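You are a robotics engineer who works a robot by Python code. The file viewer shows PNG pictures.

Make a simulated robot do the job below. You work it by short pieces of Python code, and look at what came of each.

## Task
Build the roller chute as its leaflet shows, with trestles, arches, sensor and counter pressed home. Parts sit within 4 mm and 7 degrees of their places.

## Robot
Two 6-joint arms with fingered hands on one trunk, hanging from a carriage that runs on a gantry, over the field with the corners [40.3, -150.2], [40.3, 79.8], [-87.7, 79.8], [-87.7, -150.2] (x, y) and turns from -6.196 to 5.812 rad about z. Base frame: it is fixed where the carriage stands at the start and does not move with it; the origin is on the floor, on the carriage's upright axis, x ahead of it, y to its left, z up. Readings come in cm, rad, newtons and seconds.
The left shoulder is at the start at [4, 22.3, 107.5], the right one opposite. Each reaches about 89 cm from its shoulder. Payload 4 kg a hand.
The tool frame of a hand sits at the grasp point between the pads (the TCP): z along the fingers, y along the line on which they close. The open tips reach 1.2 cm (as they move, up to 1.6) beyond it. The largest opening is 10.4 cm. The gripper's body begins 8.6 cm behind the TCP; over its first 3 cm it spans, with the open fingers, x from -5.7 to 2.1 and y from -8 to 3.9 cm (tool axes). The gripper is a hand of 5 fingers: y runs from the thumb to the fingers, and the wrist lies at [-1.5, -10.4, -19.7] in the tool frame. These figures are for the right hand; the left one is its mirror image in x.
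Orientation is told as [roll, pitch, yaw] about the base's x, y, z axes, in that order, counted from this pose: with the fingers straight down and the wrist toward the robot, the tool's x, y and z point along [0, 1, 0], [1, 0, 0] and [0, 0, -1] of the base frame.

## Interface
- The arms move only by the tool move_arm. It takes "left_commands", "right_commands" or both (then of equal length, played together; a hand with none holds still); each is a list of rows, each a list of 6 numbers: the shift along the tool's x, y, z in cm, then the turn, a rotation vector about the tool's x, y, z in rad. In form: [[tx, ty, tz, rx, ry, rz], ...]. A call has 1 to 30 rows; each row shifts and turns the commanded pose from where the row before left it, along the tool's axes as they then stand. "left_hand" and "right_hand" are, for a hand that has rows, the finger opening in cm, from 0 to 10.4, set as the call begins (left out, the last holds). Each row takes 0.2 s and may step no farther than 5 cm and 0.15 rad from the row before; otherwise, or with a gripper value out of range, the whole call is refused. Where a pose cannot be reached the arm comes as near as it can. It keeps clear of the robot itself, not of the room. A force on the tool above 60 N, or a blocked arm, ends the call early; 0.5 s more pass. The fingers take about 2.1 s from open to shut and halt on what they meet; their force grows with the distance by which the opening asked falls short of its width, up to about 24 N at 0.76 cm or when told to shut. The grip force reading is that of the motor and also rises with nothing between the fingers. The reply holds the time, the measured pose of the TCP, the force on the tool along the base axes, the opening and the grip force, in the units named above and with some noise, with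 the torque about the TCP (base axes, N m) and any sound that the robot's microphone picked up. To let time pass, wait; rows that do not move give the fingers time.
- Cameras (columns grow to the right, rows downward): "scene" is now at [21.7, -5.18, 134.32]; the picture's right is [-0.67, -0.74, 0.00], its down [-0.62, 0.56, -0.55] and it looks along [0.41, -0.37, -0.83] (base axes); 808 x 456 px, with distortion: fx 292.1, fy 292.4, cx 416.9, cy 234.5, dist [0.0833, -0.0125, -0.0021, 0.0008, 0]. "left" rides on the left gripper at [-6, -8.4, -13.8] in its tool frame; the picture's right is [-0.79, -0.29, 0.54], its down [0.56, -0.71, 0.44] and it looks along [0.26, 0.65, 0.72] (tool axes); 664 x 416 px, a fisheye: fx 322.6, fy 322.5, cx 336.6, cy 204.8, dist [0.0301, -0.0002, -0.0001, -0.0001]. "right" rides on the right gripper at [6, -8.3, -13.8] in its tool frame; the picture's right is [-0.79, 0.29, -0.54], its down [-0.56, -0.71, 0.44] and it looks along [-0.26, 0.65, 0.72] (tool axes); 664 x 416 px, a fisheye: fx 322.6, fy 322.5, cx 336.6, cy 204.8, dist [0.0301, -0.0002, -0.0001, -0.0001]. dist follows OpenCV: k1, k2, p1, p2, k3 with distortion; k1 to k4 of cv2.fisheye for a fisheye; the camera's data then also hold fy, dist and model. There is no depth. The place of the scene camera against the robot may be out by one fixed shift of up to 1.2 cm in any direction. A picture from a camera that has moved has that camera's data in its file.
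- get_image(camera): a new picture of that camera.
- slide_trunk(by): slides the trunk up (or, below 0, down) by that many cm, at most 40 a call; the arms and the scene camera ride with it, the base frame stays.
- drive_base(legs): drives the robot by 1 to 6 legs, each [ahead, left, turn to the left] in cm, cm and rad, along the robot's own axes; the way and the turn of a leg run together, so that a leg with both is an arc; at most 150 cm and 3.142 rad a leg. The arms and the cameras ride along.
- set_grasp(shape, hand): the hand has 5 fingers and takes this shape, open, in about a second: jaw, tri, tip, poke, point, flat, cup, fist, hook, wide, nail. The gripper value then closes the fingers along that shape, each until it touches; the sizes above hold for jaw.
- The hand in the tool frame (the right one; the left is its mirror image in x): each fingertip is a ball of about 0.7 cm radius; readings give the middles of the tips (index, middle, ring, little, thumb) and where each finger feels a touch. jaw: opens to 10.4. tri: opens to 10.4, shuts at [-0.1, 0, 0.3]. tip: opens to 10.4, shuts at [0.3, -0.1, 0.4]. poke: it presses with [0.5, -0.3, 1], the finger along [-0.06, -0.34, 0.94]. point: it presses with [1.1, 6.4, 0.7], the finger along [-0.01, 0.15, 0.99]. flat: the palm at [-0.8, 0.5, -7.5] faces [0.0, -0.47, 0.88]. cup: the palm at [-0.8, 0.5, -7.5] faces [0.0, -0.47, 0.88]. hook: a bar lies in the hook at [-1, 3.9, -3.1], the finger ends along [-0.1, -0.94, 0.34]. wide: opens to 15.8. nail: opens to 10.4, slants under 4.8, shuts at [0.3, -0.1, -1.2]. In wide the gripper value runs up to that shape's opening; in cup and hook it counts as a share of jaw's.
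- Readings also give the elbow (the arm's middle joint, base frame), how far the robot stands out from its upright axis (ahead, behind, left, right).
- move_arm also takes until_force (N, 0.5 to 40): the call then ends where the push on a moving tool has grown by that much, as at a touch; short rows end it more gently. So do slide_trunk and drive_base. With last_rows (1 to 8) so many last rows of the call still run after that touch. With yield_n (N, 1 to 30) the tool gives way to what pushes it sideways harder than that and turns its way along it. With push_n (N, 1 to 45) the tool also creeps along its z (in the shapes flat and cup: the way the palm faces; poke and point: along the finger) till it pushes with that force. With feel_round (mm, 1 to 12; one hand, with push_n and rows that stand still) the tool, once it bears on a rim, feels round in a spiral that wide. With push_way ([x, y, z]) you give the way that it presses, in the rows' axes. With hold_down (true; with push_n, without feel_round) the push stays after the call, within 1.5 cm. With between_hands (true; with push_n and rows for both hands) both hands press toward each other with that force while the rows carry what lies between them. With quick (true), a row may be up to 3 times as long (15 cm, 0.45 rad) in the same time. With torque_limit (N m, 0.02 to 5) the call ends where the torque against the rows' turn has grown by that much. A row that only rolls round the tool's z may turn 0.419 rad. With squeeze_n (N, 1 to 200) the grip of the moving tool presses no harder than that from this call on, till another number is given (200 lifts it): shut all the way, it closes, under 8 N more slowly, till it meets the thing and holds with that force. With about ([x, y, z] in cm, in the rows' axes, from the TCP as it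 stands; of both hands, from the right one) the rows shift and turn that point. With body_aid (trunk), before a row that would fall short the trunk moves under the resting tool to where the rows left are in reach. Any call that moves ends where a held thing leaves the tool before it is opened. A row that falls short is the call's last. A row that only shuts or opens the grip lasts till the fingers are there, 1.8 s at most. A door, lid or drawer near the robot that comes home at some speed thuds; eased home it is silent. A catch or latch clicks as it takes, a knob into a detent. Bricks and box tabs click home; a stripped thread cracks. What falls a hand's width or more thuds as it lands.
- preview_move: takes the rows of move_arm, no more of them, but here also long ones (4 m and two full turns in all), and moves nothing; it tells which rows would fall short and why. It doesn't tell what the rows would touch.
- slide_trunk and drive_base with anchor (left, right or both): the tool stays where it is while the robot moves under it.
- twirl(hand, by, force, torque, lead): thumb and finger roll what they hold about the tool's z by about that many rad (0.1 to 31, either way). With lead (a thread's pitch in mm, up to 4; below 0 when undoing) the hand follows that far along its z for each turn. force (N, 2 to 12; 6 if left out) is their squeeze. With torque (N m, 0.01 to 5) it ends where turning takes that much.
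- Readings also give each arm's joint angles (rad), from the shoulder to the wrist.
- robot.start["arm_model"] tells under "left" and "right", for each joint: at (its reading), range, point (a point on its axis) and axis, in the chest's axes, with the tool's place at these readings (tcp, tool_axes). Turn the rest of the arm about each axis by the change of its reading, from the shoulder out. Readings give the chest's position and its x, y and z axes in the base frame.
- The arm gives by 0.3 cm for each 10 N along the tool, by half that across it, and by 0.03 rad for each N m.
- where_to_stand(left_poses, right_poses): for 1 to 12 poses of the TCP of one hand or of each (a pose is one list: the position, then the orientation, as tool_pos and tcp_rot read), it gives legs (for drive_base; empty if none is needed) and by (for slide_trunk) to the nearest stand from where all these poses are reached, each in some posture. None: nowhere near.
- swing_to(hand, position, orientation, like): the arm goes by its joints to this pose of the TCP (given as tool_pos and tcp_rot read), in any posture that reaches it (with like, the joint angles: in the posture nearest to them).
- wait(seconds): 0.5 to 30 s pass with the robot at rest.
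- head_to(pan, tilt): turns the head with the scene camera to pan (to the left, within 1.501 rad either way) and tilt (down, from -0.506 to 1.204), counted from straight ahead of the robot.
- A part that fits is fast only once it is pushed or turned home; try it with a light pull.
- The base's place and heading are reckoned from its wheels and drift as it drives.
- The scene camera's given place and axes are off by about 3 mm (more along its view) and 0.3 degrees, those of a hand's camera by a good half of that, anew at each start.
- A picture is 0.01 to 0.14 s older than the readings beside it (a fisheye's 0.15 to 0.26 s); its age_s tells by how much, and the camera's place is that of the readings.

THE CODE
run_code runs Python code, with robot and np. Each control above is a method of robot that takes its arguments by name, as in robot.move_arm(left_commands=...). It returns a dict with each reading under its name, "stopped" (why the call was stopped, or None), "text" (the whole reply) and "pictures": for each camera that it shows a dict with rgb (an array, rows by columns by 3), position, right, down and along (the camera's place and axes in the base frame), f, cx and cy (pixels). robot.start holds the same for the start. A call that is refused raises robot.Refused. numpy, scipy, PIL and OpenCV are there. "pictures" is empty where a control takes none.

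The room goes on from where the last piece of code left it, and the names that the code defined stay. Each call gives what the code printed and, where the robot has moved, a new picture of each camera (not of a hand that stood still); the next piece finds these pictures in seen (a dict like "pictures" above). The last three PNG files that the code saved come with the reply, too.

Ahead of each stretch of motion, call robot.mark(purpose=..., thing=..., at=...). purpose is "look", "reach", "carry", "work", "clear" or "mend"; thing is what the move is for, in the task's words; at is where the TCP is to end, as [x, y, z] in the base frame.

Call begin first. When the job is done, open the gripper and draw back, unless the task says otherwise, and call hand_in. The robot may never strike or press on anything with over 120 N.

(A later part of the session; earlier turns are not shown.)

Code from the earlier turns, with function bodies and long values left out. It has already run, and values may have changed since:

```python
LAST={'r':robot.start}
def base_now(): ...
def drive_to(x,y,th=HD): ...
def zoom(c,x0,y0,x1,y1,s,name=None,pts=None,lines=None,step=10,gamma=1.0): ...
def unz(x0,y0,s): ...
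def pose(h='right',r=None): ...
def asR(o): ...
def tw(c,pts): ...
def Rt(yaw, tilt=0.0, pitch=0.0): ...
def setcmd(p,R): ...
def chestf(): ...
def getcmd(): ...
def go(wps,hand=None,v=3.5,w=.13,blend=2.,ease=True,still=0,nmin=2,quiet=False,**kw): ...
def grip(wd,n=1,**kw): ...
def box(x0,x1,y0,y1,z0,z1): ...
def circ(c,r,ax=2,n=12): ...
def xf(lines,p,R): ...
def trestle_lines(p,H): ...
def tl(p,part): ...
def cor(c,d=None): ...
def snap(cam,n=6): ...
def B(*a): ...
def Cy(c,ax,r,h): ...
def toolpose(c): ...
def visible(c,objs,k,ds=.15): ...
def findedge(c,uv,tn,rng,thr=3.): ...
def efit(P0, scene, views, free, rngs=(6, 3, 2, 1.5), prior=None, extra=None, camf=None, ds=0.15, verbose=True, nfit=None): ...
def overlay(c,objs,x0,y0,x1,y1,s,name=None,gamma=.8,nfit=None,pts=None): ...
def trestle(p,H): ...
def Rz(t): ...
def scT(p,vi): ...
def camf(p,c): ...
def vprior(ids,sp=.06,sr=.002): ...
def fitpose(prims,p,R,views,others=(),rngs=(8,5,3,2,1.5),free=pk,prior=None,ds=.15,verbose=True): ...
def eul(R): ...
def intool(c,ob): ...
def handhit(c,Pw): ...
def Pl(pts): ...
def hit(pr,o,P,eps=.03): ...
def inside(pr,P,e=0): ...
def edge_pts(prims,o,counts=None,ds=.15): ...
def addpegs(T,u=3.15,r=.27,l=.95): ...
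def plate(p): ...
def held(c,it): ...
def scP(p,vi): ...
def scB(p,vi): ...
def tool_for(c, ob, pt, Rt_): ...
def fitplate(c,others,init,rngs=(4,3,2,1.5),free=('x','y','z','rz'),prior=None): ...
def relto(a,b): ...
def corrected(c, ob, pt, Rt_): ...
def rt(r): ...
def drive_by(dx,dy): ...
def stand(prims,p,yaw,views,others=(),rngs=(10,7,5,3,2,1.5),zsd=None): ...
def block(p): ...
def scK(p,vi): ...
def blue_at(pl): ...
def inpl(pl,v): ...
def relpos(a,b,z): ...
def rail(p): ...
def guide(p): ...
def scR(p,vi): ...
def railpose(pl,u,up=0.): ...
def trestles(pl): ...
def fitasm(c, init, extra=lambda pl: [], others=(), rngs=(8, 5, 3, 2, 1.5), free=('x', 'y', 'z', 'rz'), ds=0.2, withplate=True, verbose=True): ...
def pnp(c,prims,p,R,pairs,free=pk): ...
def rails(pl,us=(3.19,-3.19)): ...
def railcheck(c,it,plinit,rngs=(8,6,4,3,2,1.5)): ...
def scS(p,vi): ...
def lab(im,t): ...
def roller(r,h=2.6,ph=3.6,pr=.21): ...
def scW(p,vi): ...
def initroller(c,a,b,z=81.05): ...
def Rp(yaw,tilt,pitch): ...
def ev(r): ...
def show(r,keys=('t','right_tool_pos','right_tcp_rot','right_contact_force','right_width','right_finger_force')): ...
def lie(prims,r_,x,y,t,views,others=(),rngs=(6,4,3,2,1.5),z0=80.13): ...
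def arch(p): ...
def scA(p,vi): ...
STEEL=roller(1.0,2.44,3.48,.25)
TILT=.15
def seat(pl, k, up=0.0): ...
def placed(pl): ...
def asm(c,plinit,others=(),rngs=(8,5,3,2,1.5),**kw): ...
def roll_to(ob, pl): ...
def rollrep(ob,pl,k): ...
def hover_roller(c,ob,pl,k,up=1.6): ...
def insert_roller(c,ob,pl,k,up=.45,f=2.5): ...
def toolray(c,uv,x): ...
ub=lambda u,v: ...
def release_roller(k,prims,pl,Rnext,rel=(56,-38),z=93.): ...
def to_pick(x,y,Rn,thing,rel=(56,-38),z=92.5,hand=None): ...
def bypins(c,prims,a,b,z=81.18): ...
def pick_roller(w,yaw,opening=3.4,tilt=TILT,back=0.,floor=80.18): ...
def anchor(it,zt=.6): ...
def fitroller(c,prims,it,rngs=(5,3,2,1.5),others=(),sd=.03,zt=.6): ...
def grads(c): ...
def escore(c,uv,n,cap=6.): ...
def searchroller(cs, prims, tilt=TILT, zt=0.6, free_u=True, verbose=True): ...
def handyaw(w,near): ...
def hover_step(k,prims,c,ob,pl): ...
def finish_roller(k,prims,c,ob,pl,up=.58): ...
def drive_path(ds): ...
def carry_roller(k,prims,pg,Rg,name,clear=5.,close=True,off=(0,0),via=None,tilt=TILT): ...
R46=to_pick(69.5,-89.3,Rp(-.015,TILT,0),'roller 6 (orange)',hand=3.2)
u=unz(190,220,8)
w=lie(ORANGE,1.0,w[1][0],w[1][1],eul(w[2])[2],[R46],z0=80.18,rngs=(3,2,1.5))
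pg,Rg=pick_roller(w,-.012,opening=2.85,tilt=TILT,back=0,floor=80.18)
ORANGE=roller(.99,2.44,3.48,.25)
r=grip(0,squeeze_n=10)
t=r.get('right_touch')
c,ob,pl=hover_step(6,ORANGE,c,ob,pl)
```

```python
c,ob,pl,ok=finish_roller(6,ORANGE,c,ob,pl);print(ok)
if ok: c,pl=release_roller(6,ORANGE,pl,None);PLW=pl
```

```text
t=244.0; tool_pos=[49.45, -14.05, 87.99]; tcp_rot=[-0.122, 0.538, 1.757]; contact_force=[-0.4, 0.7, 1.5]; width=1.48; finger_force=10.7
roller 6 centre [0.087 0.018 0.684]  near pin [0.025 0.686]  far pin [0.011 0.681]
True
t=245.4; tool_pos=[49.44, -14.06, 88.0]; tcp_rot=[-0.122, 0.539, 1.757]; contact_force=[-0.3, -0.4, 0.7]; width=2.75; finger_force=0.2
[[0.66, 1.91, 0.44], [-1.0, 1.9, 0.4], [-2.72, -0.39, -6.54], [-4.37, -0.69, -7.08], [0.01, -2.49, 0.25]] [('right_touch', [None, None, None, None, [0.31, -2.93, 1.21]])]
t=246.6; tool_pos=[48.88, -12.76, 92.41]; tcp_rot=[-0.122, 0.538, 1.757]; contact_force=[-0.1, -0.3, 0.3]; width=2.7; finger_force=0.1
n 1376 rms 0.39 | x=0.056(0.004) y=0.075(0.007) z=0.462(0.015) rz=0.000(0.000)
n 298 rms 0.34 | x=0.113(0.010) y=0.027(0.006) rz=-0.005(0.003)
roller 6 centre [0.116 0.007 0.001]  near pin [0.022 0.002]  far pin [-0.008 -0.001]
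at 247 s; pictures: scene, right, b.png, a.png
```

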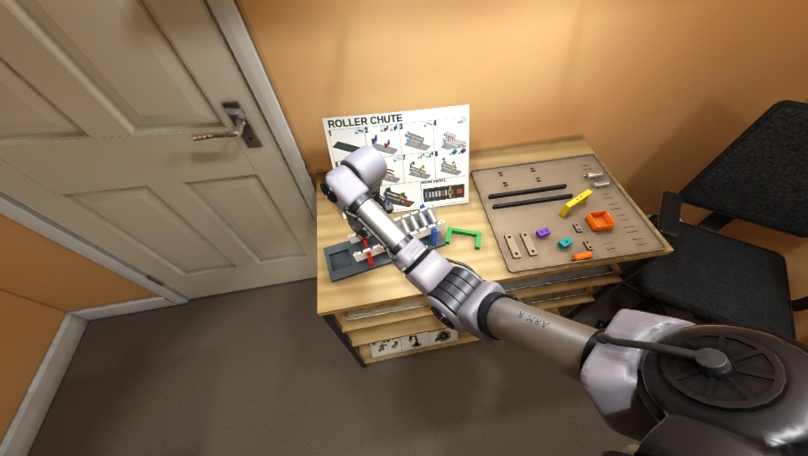

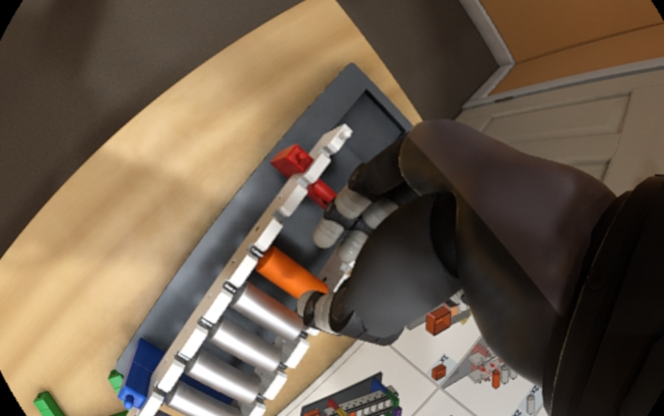

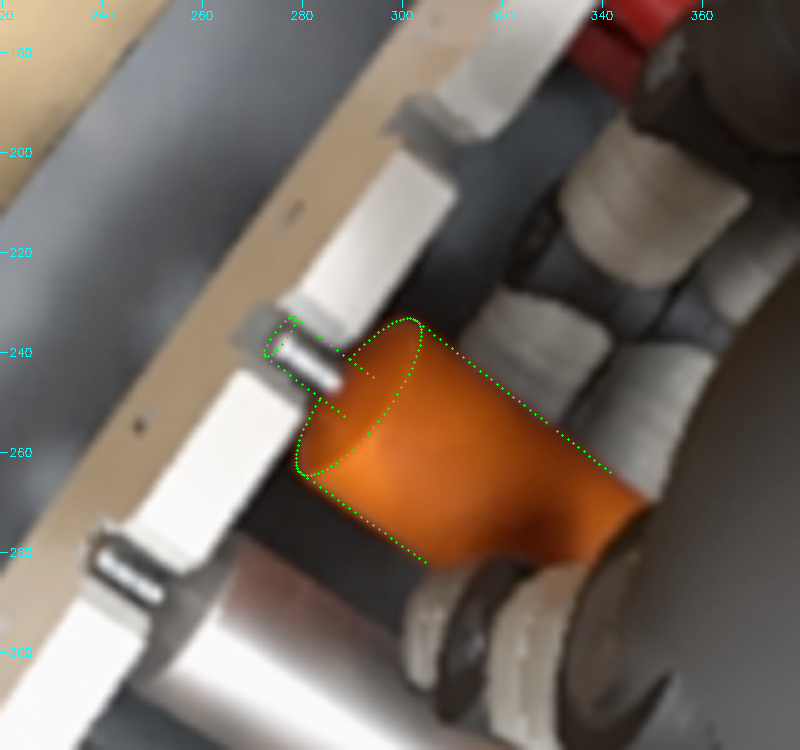

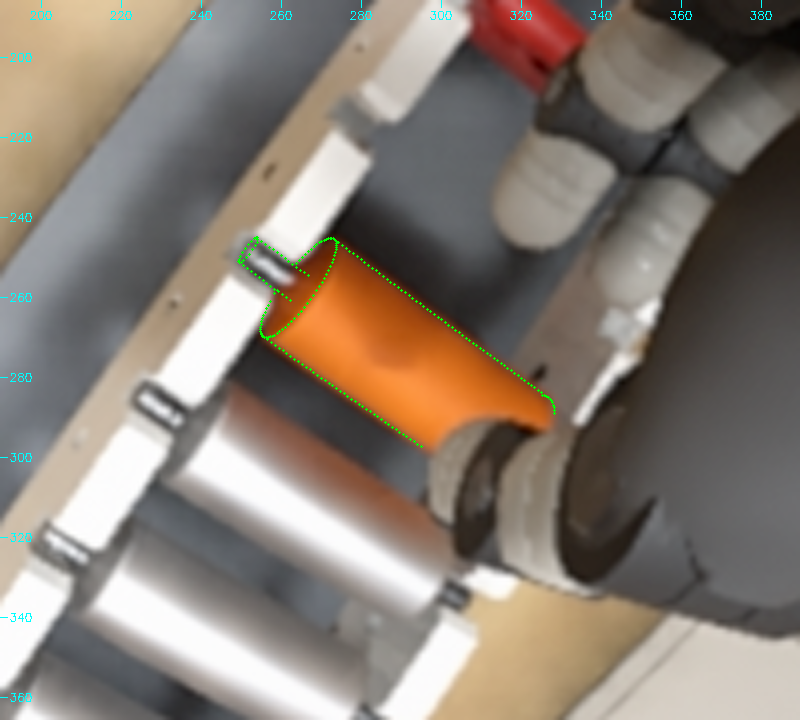

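```python
R47=to_pick(64.8,-89.5,Rp(-.015,TILT,0),'roller 7 (steel)',hand=3.2)
zoom(R47,190,220,330,360,8,'a.png')
```

```text
t=250.0; tool_pos=[48.95, -15.34, 92.5]; tcp_rot=[-0.15, -0.001, -0.018]; contact_force=[-0.4, -0.7, -0.9]; width=3.12; finger_force=0.0
t=254.1; tool_pos=[63.46, -88.25, 92.45]; tcp_rot=[-0.153, 0.001, -0.025]; contact_force=[0.4, -0.2, 0.3]; width=3.12; finger_force=0.1
at 254 s; pictures: scene, right, left, a.png
```

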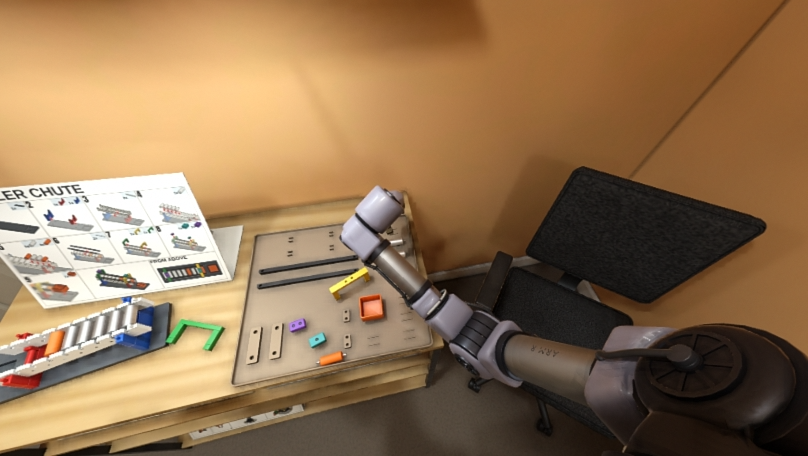

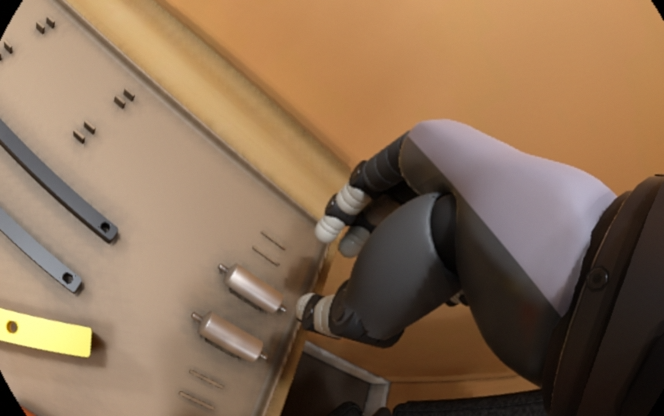

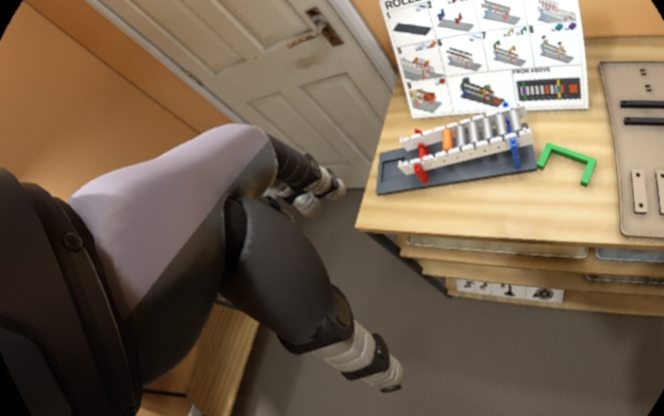

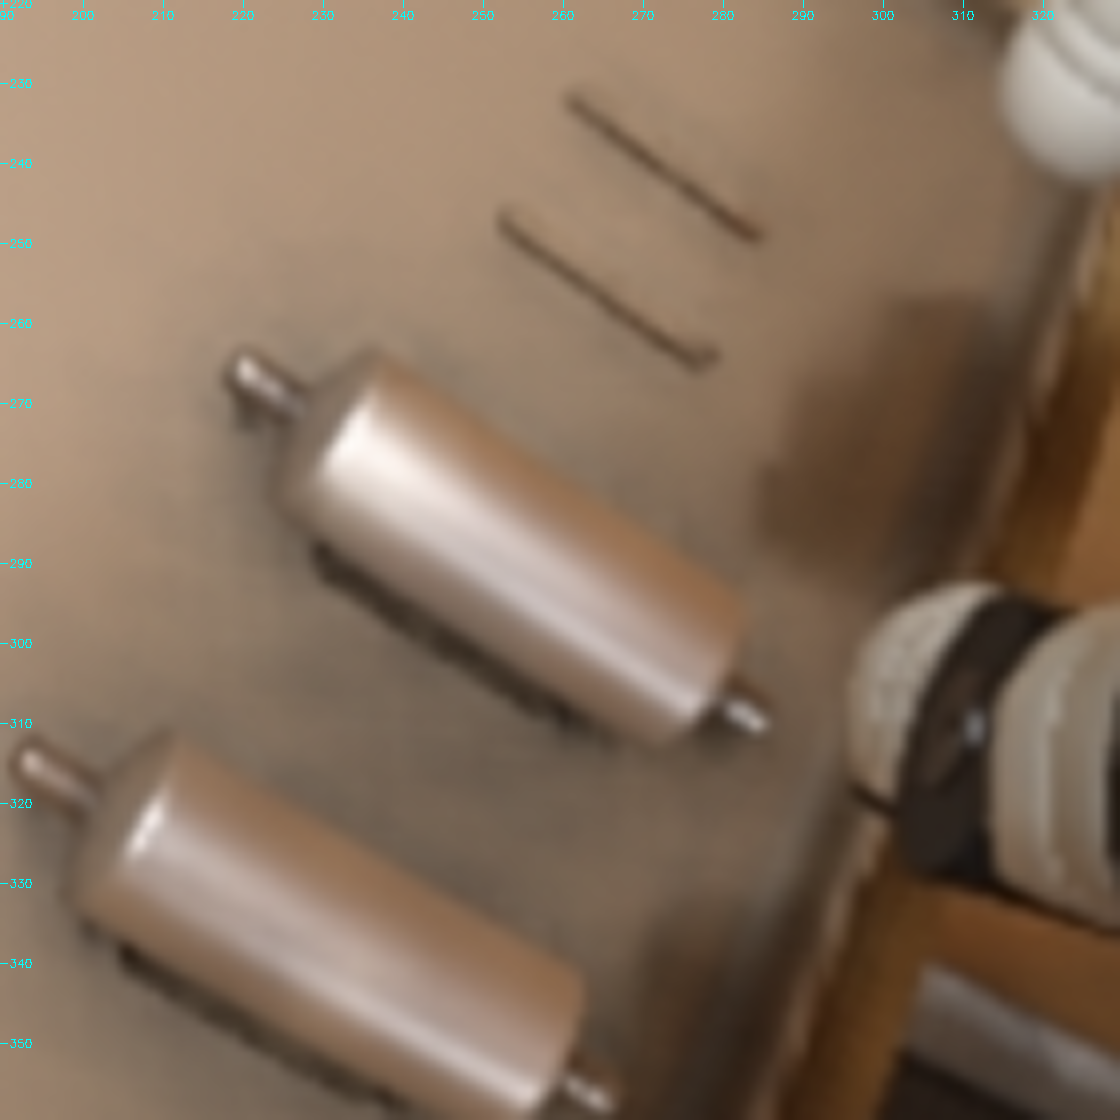

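```python
u=unz(190,220,8)
w=bypins(R47,STEEL,u(236,364),u(766,722));print(w[1],handyaw(w,0))
overlay(R47,[w],200,240,310,330,6,'b.png')
pg,Rg=pick_roller(w,-.015,opening=2.85,tilt=TILT,back=0,floor=80.18);print(pg,LAST['r'].get('right_touch'))
assert not LAST['r']['stopped']
r=grip(0,squeeze_n=10);t=r.get('right_touch');assert t[0] and t[1] and t[4]
c,ob,pl=carry_roller(7,STEEL,pg,Rg,'roller 7 (steel)',close=False)
```

```text
pins [ 64.814 -85.544  81.18 ] [ 64.66  -92.515  81.18 ] len 6.97
[ 64.737 -89.03   81.18 ] -0.022095162722457484
t=256.3; tool_pos=[64.93, -88.92, 81.78]; tcp_rot=[-0.144, 0.0, -0.017]; contact_force=[-0.2, 0.1, 0.4]; width=3.0; finger_force=0.0
[ 64.769 -88.92   81.705] None
t=257.8; tool_pos=[64.89, -88.93, 81.78]; tcp_rot=[-0.144, 0.0, -0.017]; contact_force=[-0.6, -0.4, -0.2]; width=1.65; finger_force=10.0
[[0.72, 1.38, 0.37], [-0.98, 1.46, 0.33], [-2.57, -0.68, -6.02], [-4.18, -0.9, -6.45], [0.06, -1.62, 0.23]] [('right_touch', [[0.7, 0.92, 0.4], [-1.01, 0.92, 0.25], None, None, [0.0, -1.12, 0.27]])]
t=261.6; tool_pos=[64.09, -87.6, 93.63]; tcp_rot=[-0.155, 0.537, 1.796]; contact_force=[-0.3, -0.4, -0.8]; width=1.61; finger_force=9.5
t=265.9; tool_pos=[49.31, -12.21, 93.63]; tcp_rot=[-0.157, 0.538, 1.803]; contact_force=[-0.3, 0.0, -0.4]; width=1.61; finger_force=9.9
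joint [-0.305  0.055  0.022 -0.02 ] score [0.999 1.497]
  single 0 [-0.311  0.066  0.007 -0.005]
  single 1 [-0.299  0.059  0.029 -0.022]
n 1414 rms 0.38 | x=-0.167(0.004) y=0.002(0.007) z=-0.314(0.015) rz=0.002(0.000)
[ 51.898 -26.868  81.199] 0.17788729742445133
roller 7 centre [ 0.485 -1.619  6.365]  near pin [-1.759  6.243]  far pin [-1.479  6.487]
at 266 s; pictures: scene, right, left, b.png, a.png
```

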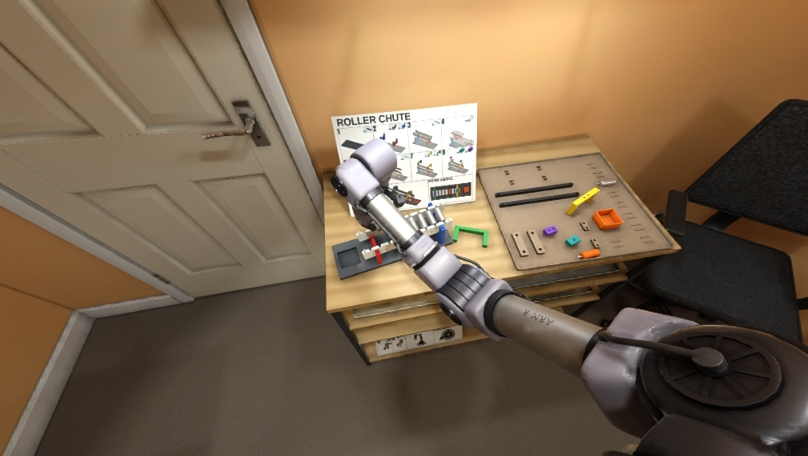

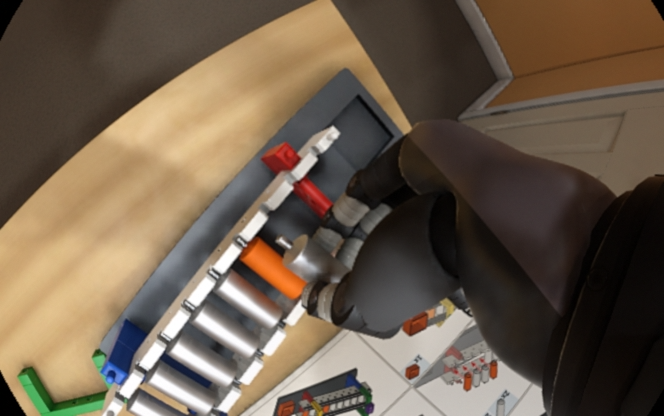

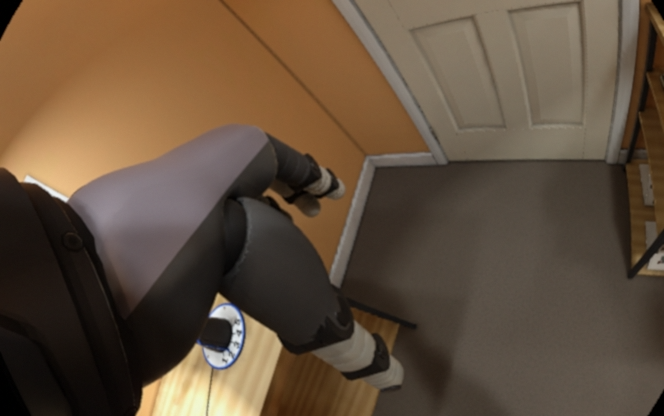

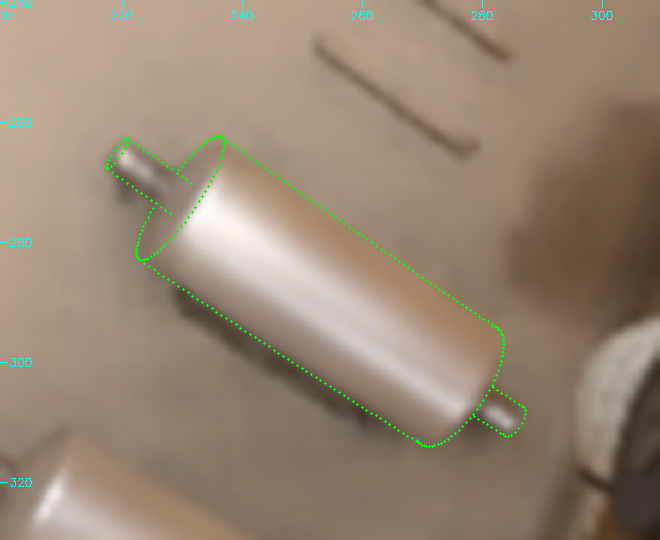

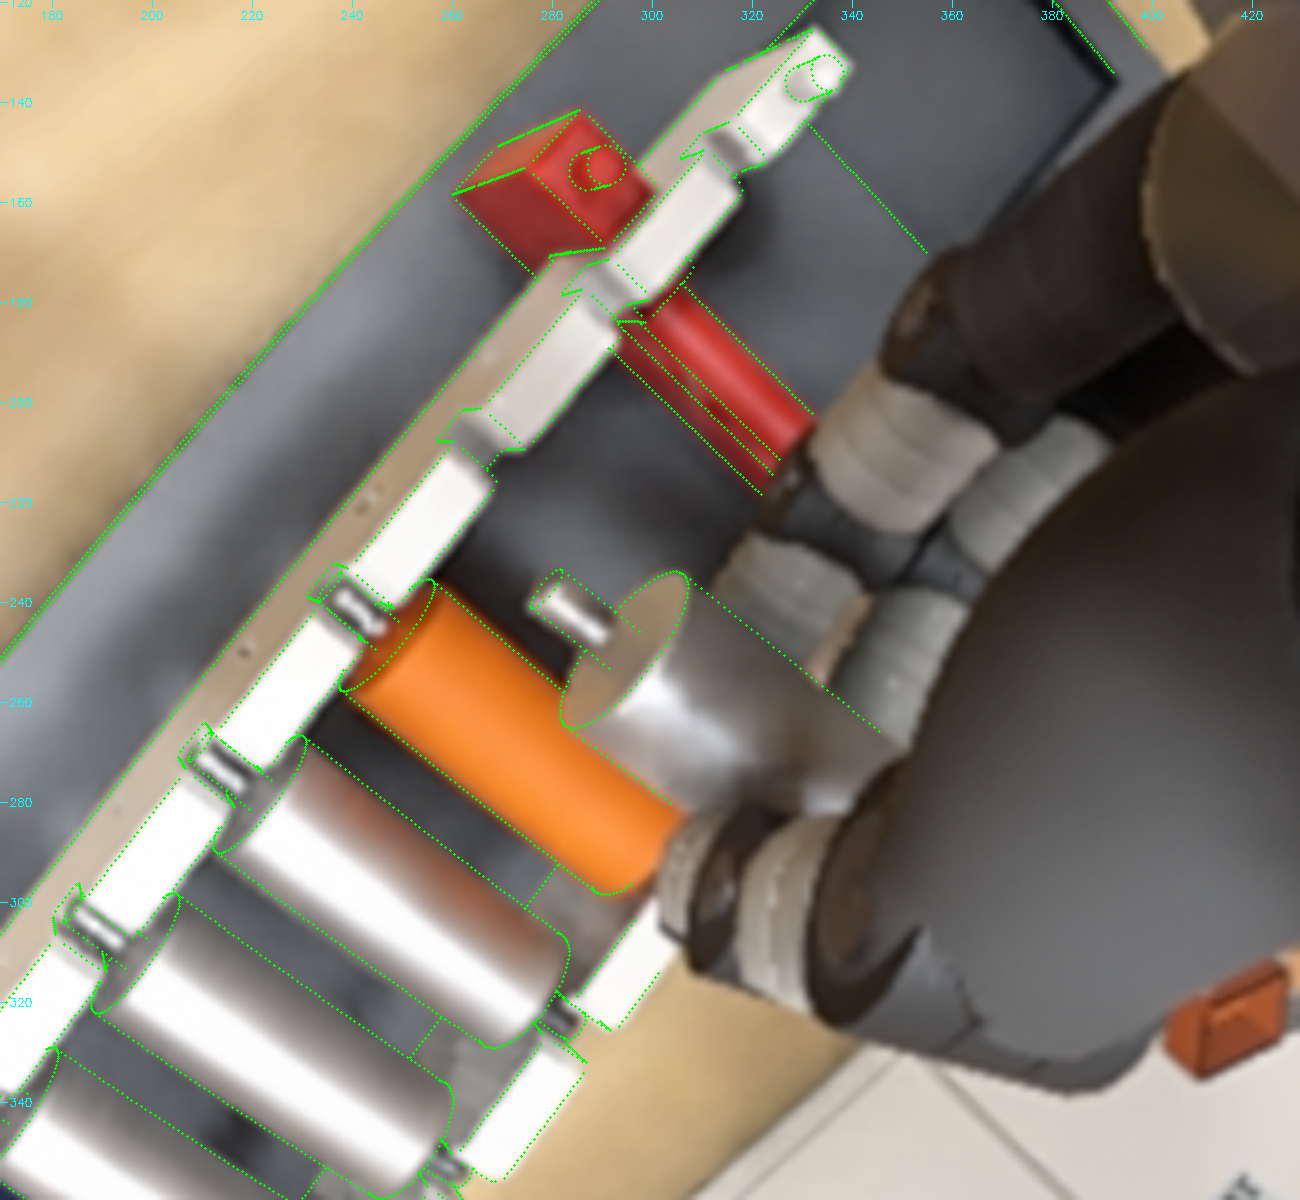

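```python
P7=c;pl7=pl
c,ob,pl=hover_step(7,STEEL,c,ob,pl)
```

```text
t=268.1; tool_pos=[48.78, -11.19, 88.84]; tcp_rot=[-0.115, 0.537, 1.774]; contact_force=[-0.8, -0.1, -0.5]; width=1.61; finger_force=10.0
joint [-0.298  0.067  0.02  -0.022] score [1.501 1.692]
  single 0 [-0.3    0.062  0.028 -0.024]
  single 1 [-0.292  0.069  0.016 -0.017]
n 1145 rms 0.39 | x=0.204(0.004) y=-0.004(0.007) z=-0.058(0.015) rz=-0.001(0.000)
[ 52.095 -26.874  81.141] 0.17718358531548406
roller 7 centre [0.066 0.162 1.668]  near pin [0.156 1.666]  far pin [0.168 1.67 ]
at 268 s; pictures: scene, right, a.png
```

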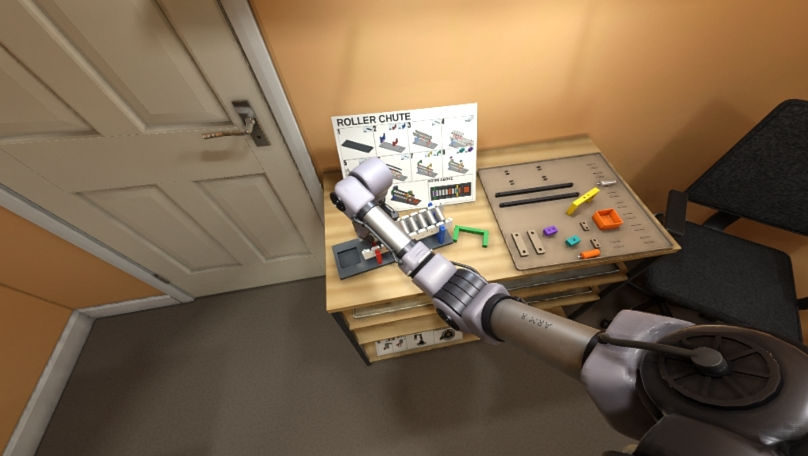

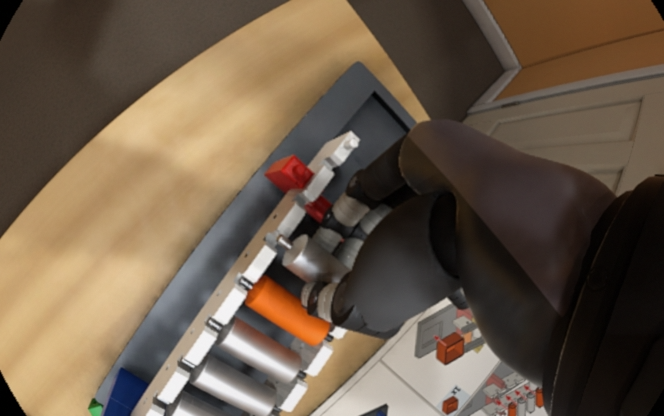

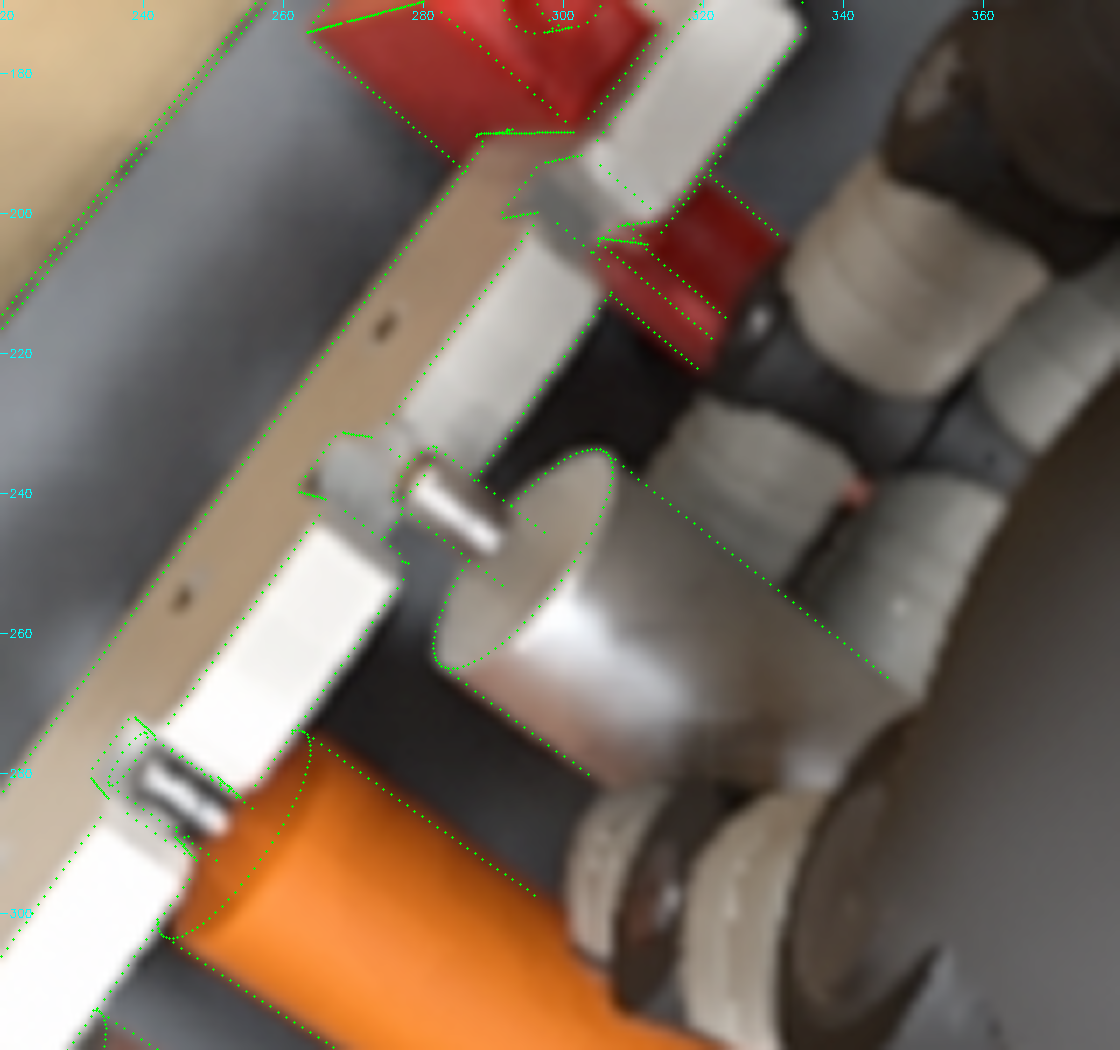

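```python
c,ob,pl,ok=finish_roller(7,STEEL,c,ob,pl);print(ok)
if ok: c,pl=release_roller(7,STEEL,pl,None);PLW=pl
```

```text
t=269.6; tool_pos=[48.7, -11.5, 88.05]; tcp_rot=[-0.115, 0.537, 1.774]; contact_force=[-0.5, 0.1, 0.5]; width=1.62; finger_force=10.1
   >> ["stopped in row 4 (right hand): the force on the tool changed by as much as was asked; the commanded pose now lies on the row's line, as far along as the tool got"]
roller 7 centre [-0.033 -0.202  0.841]  near pin [-0.208  0.843]  far pin [-0.196  0.838]
False
at 270 s; pictures: scene, right, b.png
```

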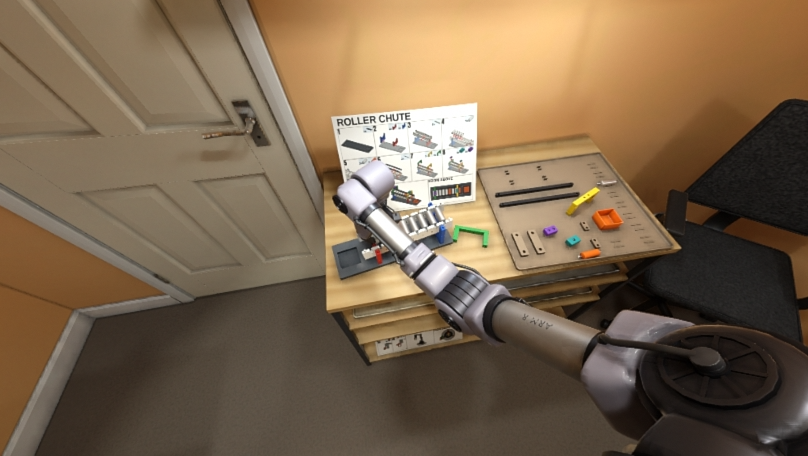

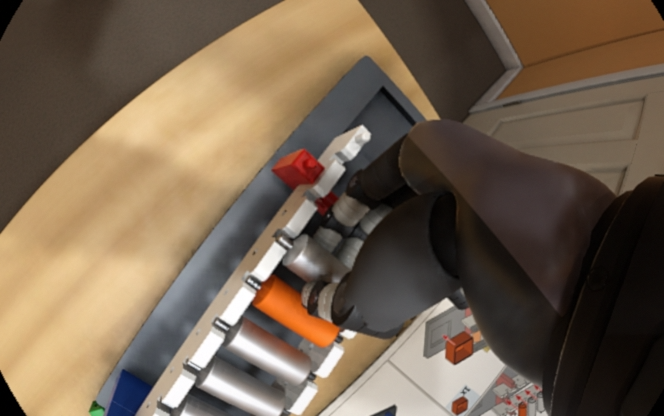

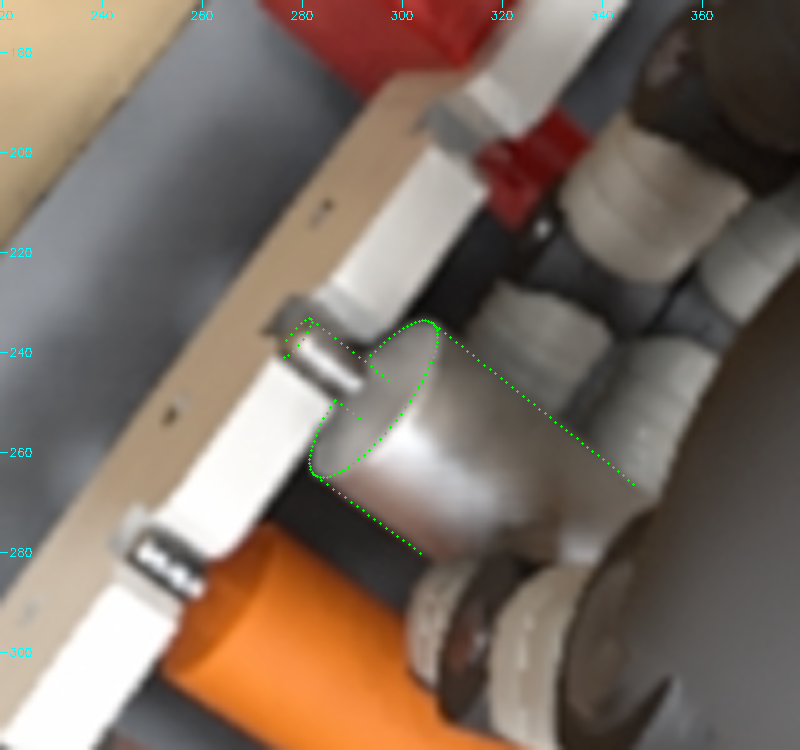

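```python
p,R=getcmd();Rr=railpose(pl,0)[1];it=intool(c,ob)
r=go([(p+Rr@[0,.13,-.03],R),(p+Rr@[0,.16,-.25],R)],v=.2,until_force=3,ease=False,blend=0)
c=snap('right',6);ob=(STEEL,)+held(c,it);pl=asm(c,pl,[ob],rngs=(6,4,3,2,1.5),verbose=False);rollrep(ob,pl,7)
overlay(c,[ob]+rails(pl),220,170,380,320,5,'b.png',nfit=1)
h=(ob[1]-seat(pl,7))@Rr[:,2]
if h<.75: c,pl=release_roller(7,STEEL,pl,None);PLW=pl
```

```text
t=270.5; tool_pos=[48.56, -11.4, 87.71]; tcp_rot=[-0.115, 0.537, 1.774]; contact_force=[-0.6, -0.3, -0.1]; width=1.62; finger_force=9.8
roller 7 centre [-0.051  0.012  0.565]  near pin [0.007 0.564]  far pin [0.017 0.566]
t=271.8; tool_pos=[48.66, -11.27, 87.87]; tcp_rot=[-0.115, 0.537, 1.774]; contact_force=[-0.4, 2.0, 0.6]; width=2.73; finger_force=0.2
[[0.67, 1.97, 0.41], [-1.0, 1.8, 0.37], [-2.66, -0.42, -6.45], [-4.35, -0.77, -7.11], [0.1, -2.09, 0.18]] [('right_touch', [None, None, None, None, [0.36, -2.37, 1.03]])]
t=273.5; tool_pos=[48.28, -10.25, 92.24]; tcp_rot=[-0.116, 0.534, 1.774]; contact_force=[0.3, -0.5, -0.8]; width=2.68; finger_force=0.0
n 1281 rms 0.39 | x=0.069(0.004) y=-0.171(0.006) z=0.135(0.017) rz=0.001(0.000)
n 267 rms 0.38 | x=-0.030(0.012) y=-0.058(0.007) rz=-0.005(0.004)
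roller 7 centre [-0.04  -0.051 -0.005]  near pin [-0.036 -0.004]  far pin [-0.067 -0.007]
at 274 s; pictures: scene, right, b.png, a.png
```

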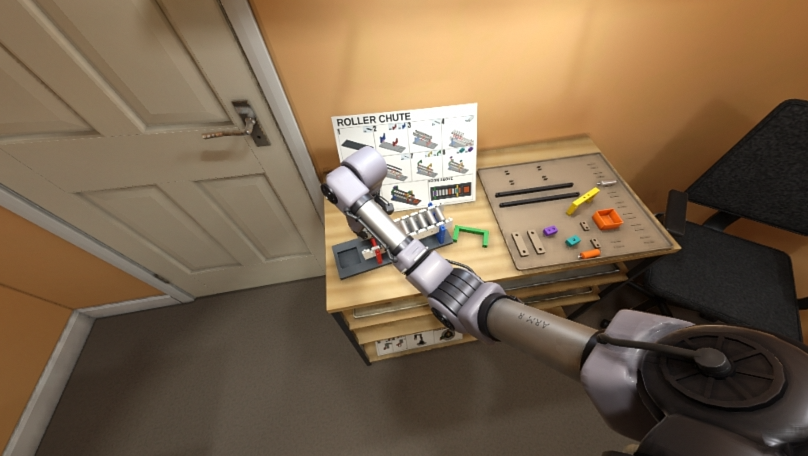

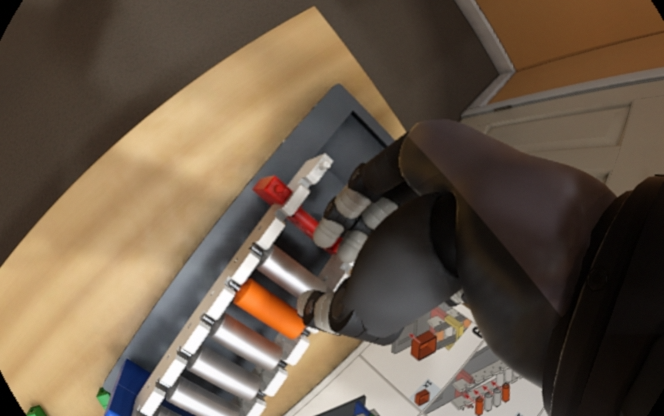

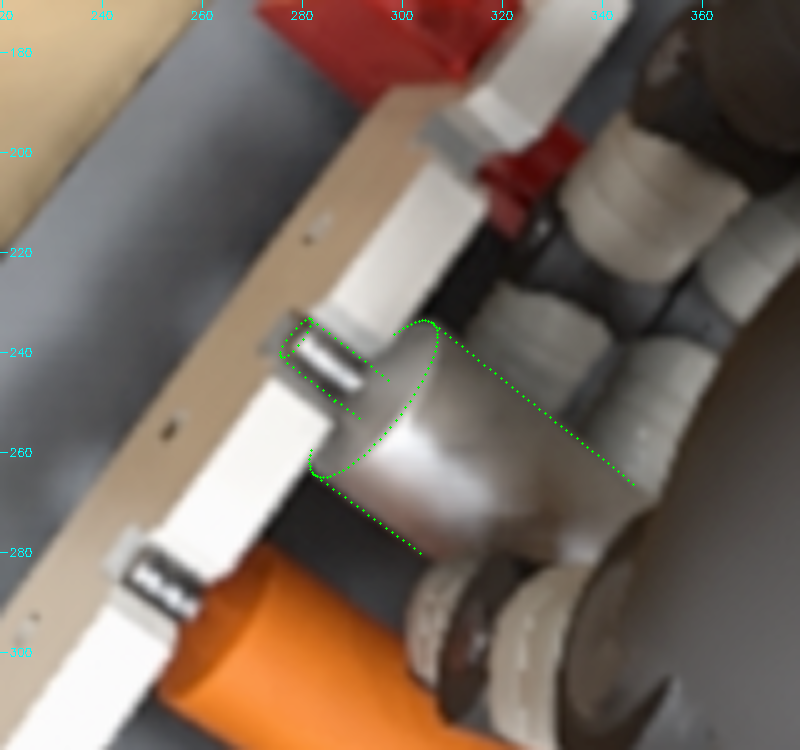

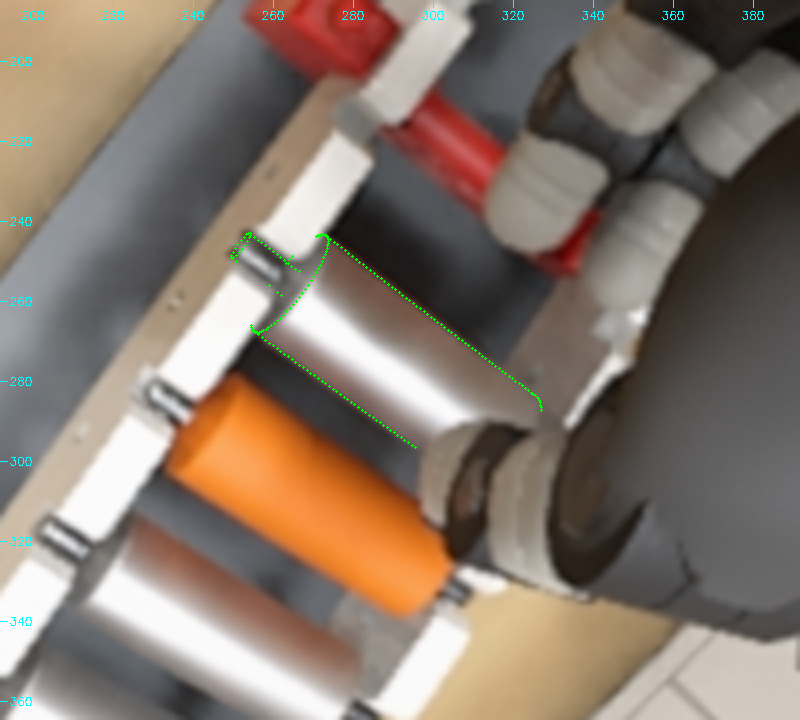

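```python
R48=to_pick(60.3,-89.5,Rp(-.015,TILT,0),'roller 8 (steel)',hand=3.2)
zoom(R48,190,220,330,360,8,'a.png')
```

```text
t=277.0; tool_pos=[48.37, -12.56, 92.35]; tcp_rot=[-0.145, -0.001, -0.016]; contact_force=[-0.7, 0.4, -0.2]; width=3.17; finger_force=0.0
t=281.2; tool_pos=[60.53, -88.12, 92.44]; tcp_rot=[-0.145, -0.001, 0.004]; contact_force=[0.1, -0.5, 1.0]; width=3.17; finger_force=0.0
at 281 s; pictures: scene, right, left, a.png
```

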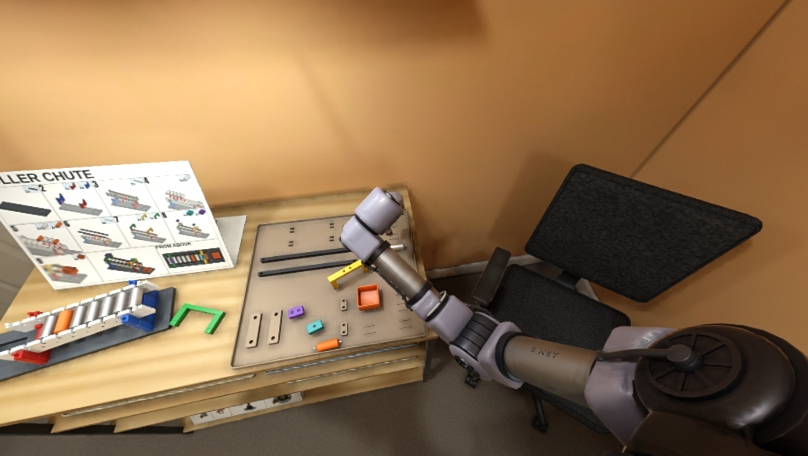

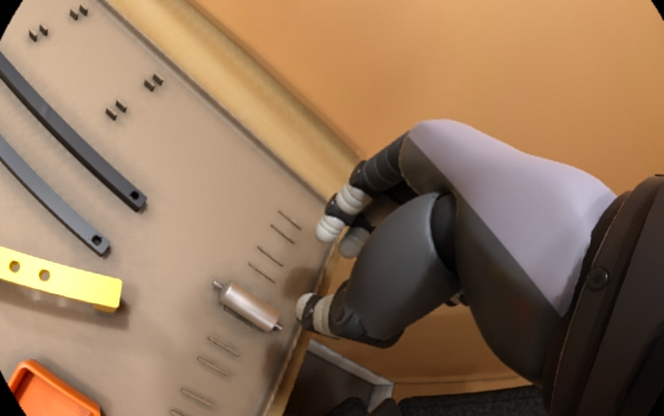

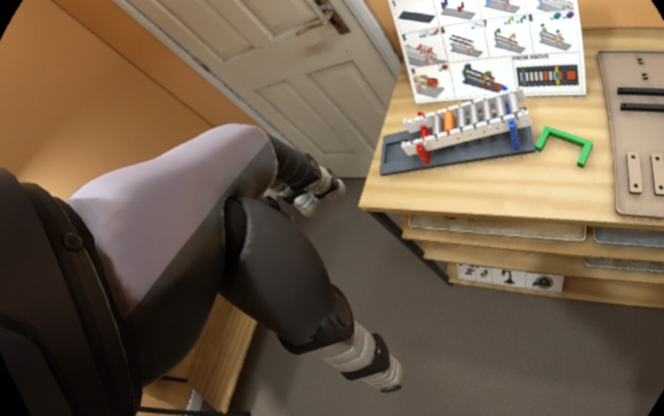

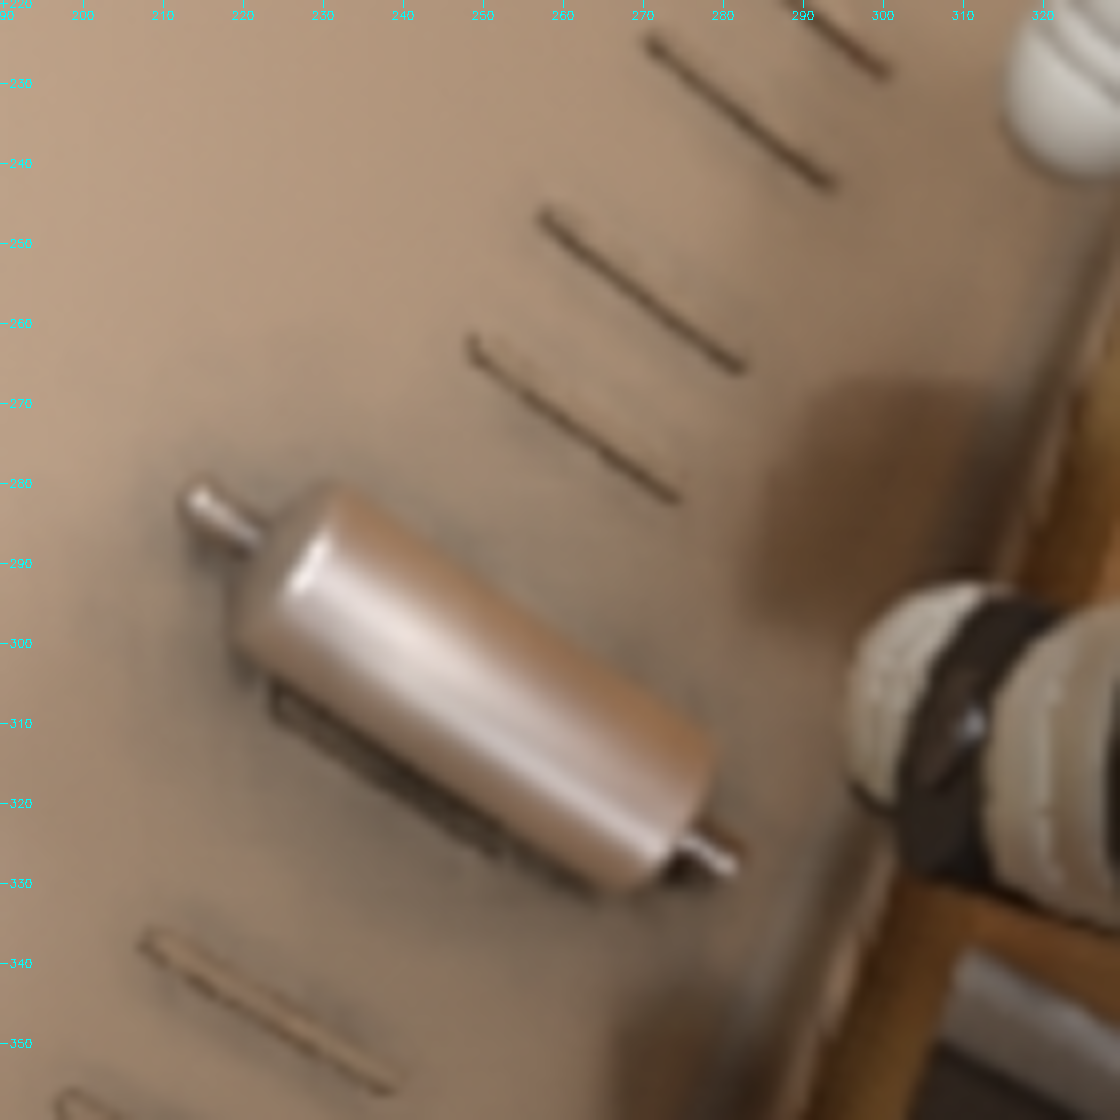

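```python
def drive_by(dx,dy,k=1.012):
    bx,by,bt=base_now();r=drive_to(bx+dx*k,by+dy*k,bt);setcmd(*pose());show(r);return r
u=unz(190,220,8)
w=bypins(R48,STEEL,u(188,497),u(740,866));print(w[1],handyaw(w,0))
overlay(R48,[w],200,260,310,350,6,'b.png')
pg,Rg=pick_roller(w,-.015,opening=None,tilt=TILT,back=0,floor=80.18);print(pg,LAST['r'].get('right_touch'))
assert not LAST['r']['stopped']
r=grip(0,squeeze_n=10);t=r.get('right_touch');assert t[0] and t[1] and t[4]
c,ob,pl=carry_roller(8,STEEL,pg,Rg,'roller 8 (steel)',close=False)
```

```text
pins [ 60.496 -85.522  81.18 ] [ 60.396 -92.612  81.18 ] len 7.09
[ 60.446 -89.067  81.18 ] -0.014031717342815497
t=283.5; tool_pos=[60.54, -88.98, 81.69]; tcp_rot=[-0.143, -0.003, -0.013]; contact_force=[0.4, -0.2, 4.0]; width=3.14; finger_force=0.0
[ 60.478 -88.958  81.705] [[1.18, 2.34, 1.13], None, None, None, None]
t=285.0; tool_pos=[60.79, -88.8, 81.81]; tcp_rot=[-0.143, -0.006, -0.012]; contact_force=[1.8, 0.3, 3.8]; width=1.28; finger_force=9.9
[[0.64, 0.86, 0.51], [-1.02, 0.89, 0.36], [-2.67, -0.66, -5.47], [-4.22, -1.01, -6.18], [-0.05, -2.23, 0.29]] [('right_touch', [[0.88, 0.8, 0.97], [-0.97, 0.32, 0.39], None, None, [-0.07, -1.59, 0.37]])]
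t=288.9; tool_pos=[61.29, -87.59, 93.5]; tcp_rot=[-0.151, 0.541, 1.797]; contact_force=[-0.4, 0.0, -0.3]; width=0.98; finger_force=10.2
t=293.4; tool_pos=[48.22, -7.93, 93.56]; tcp_rot=[-0.151, 0.54, 1.806]; contact_force=[0.5, 0.2, -0.6]; width=1.04; finger_force=10.1
joint [-0.27  -0.47   0.022  0.011] score [0.835 1.552]
  single 0 [-0.287 -0.422  0.013  0.007]
  single 1 [-0.254 -0.506  0.026  0.018]
n 1310 rms 0.41 | x=-0.069(0.005) y=0.183(0.006) z=-0.067(0.019) rz=0.000(0.000)
[ 51.974 -26.8    81.239] 0.1785604370680713
roller 8 centre [ 0.13  -0.455  6.904]  near pin [-0.557  6.884]  far pin [-0.353  6.924]
at 293 s; pictures: scene, right, left, b.png, a.png
```

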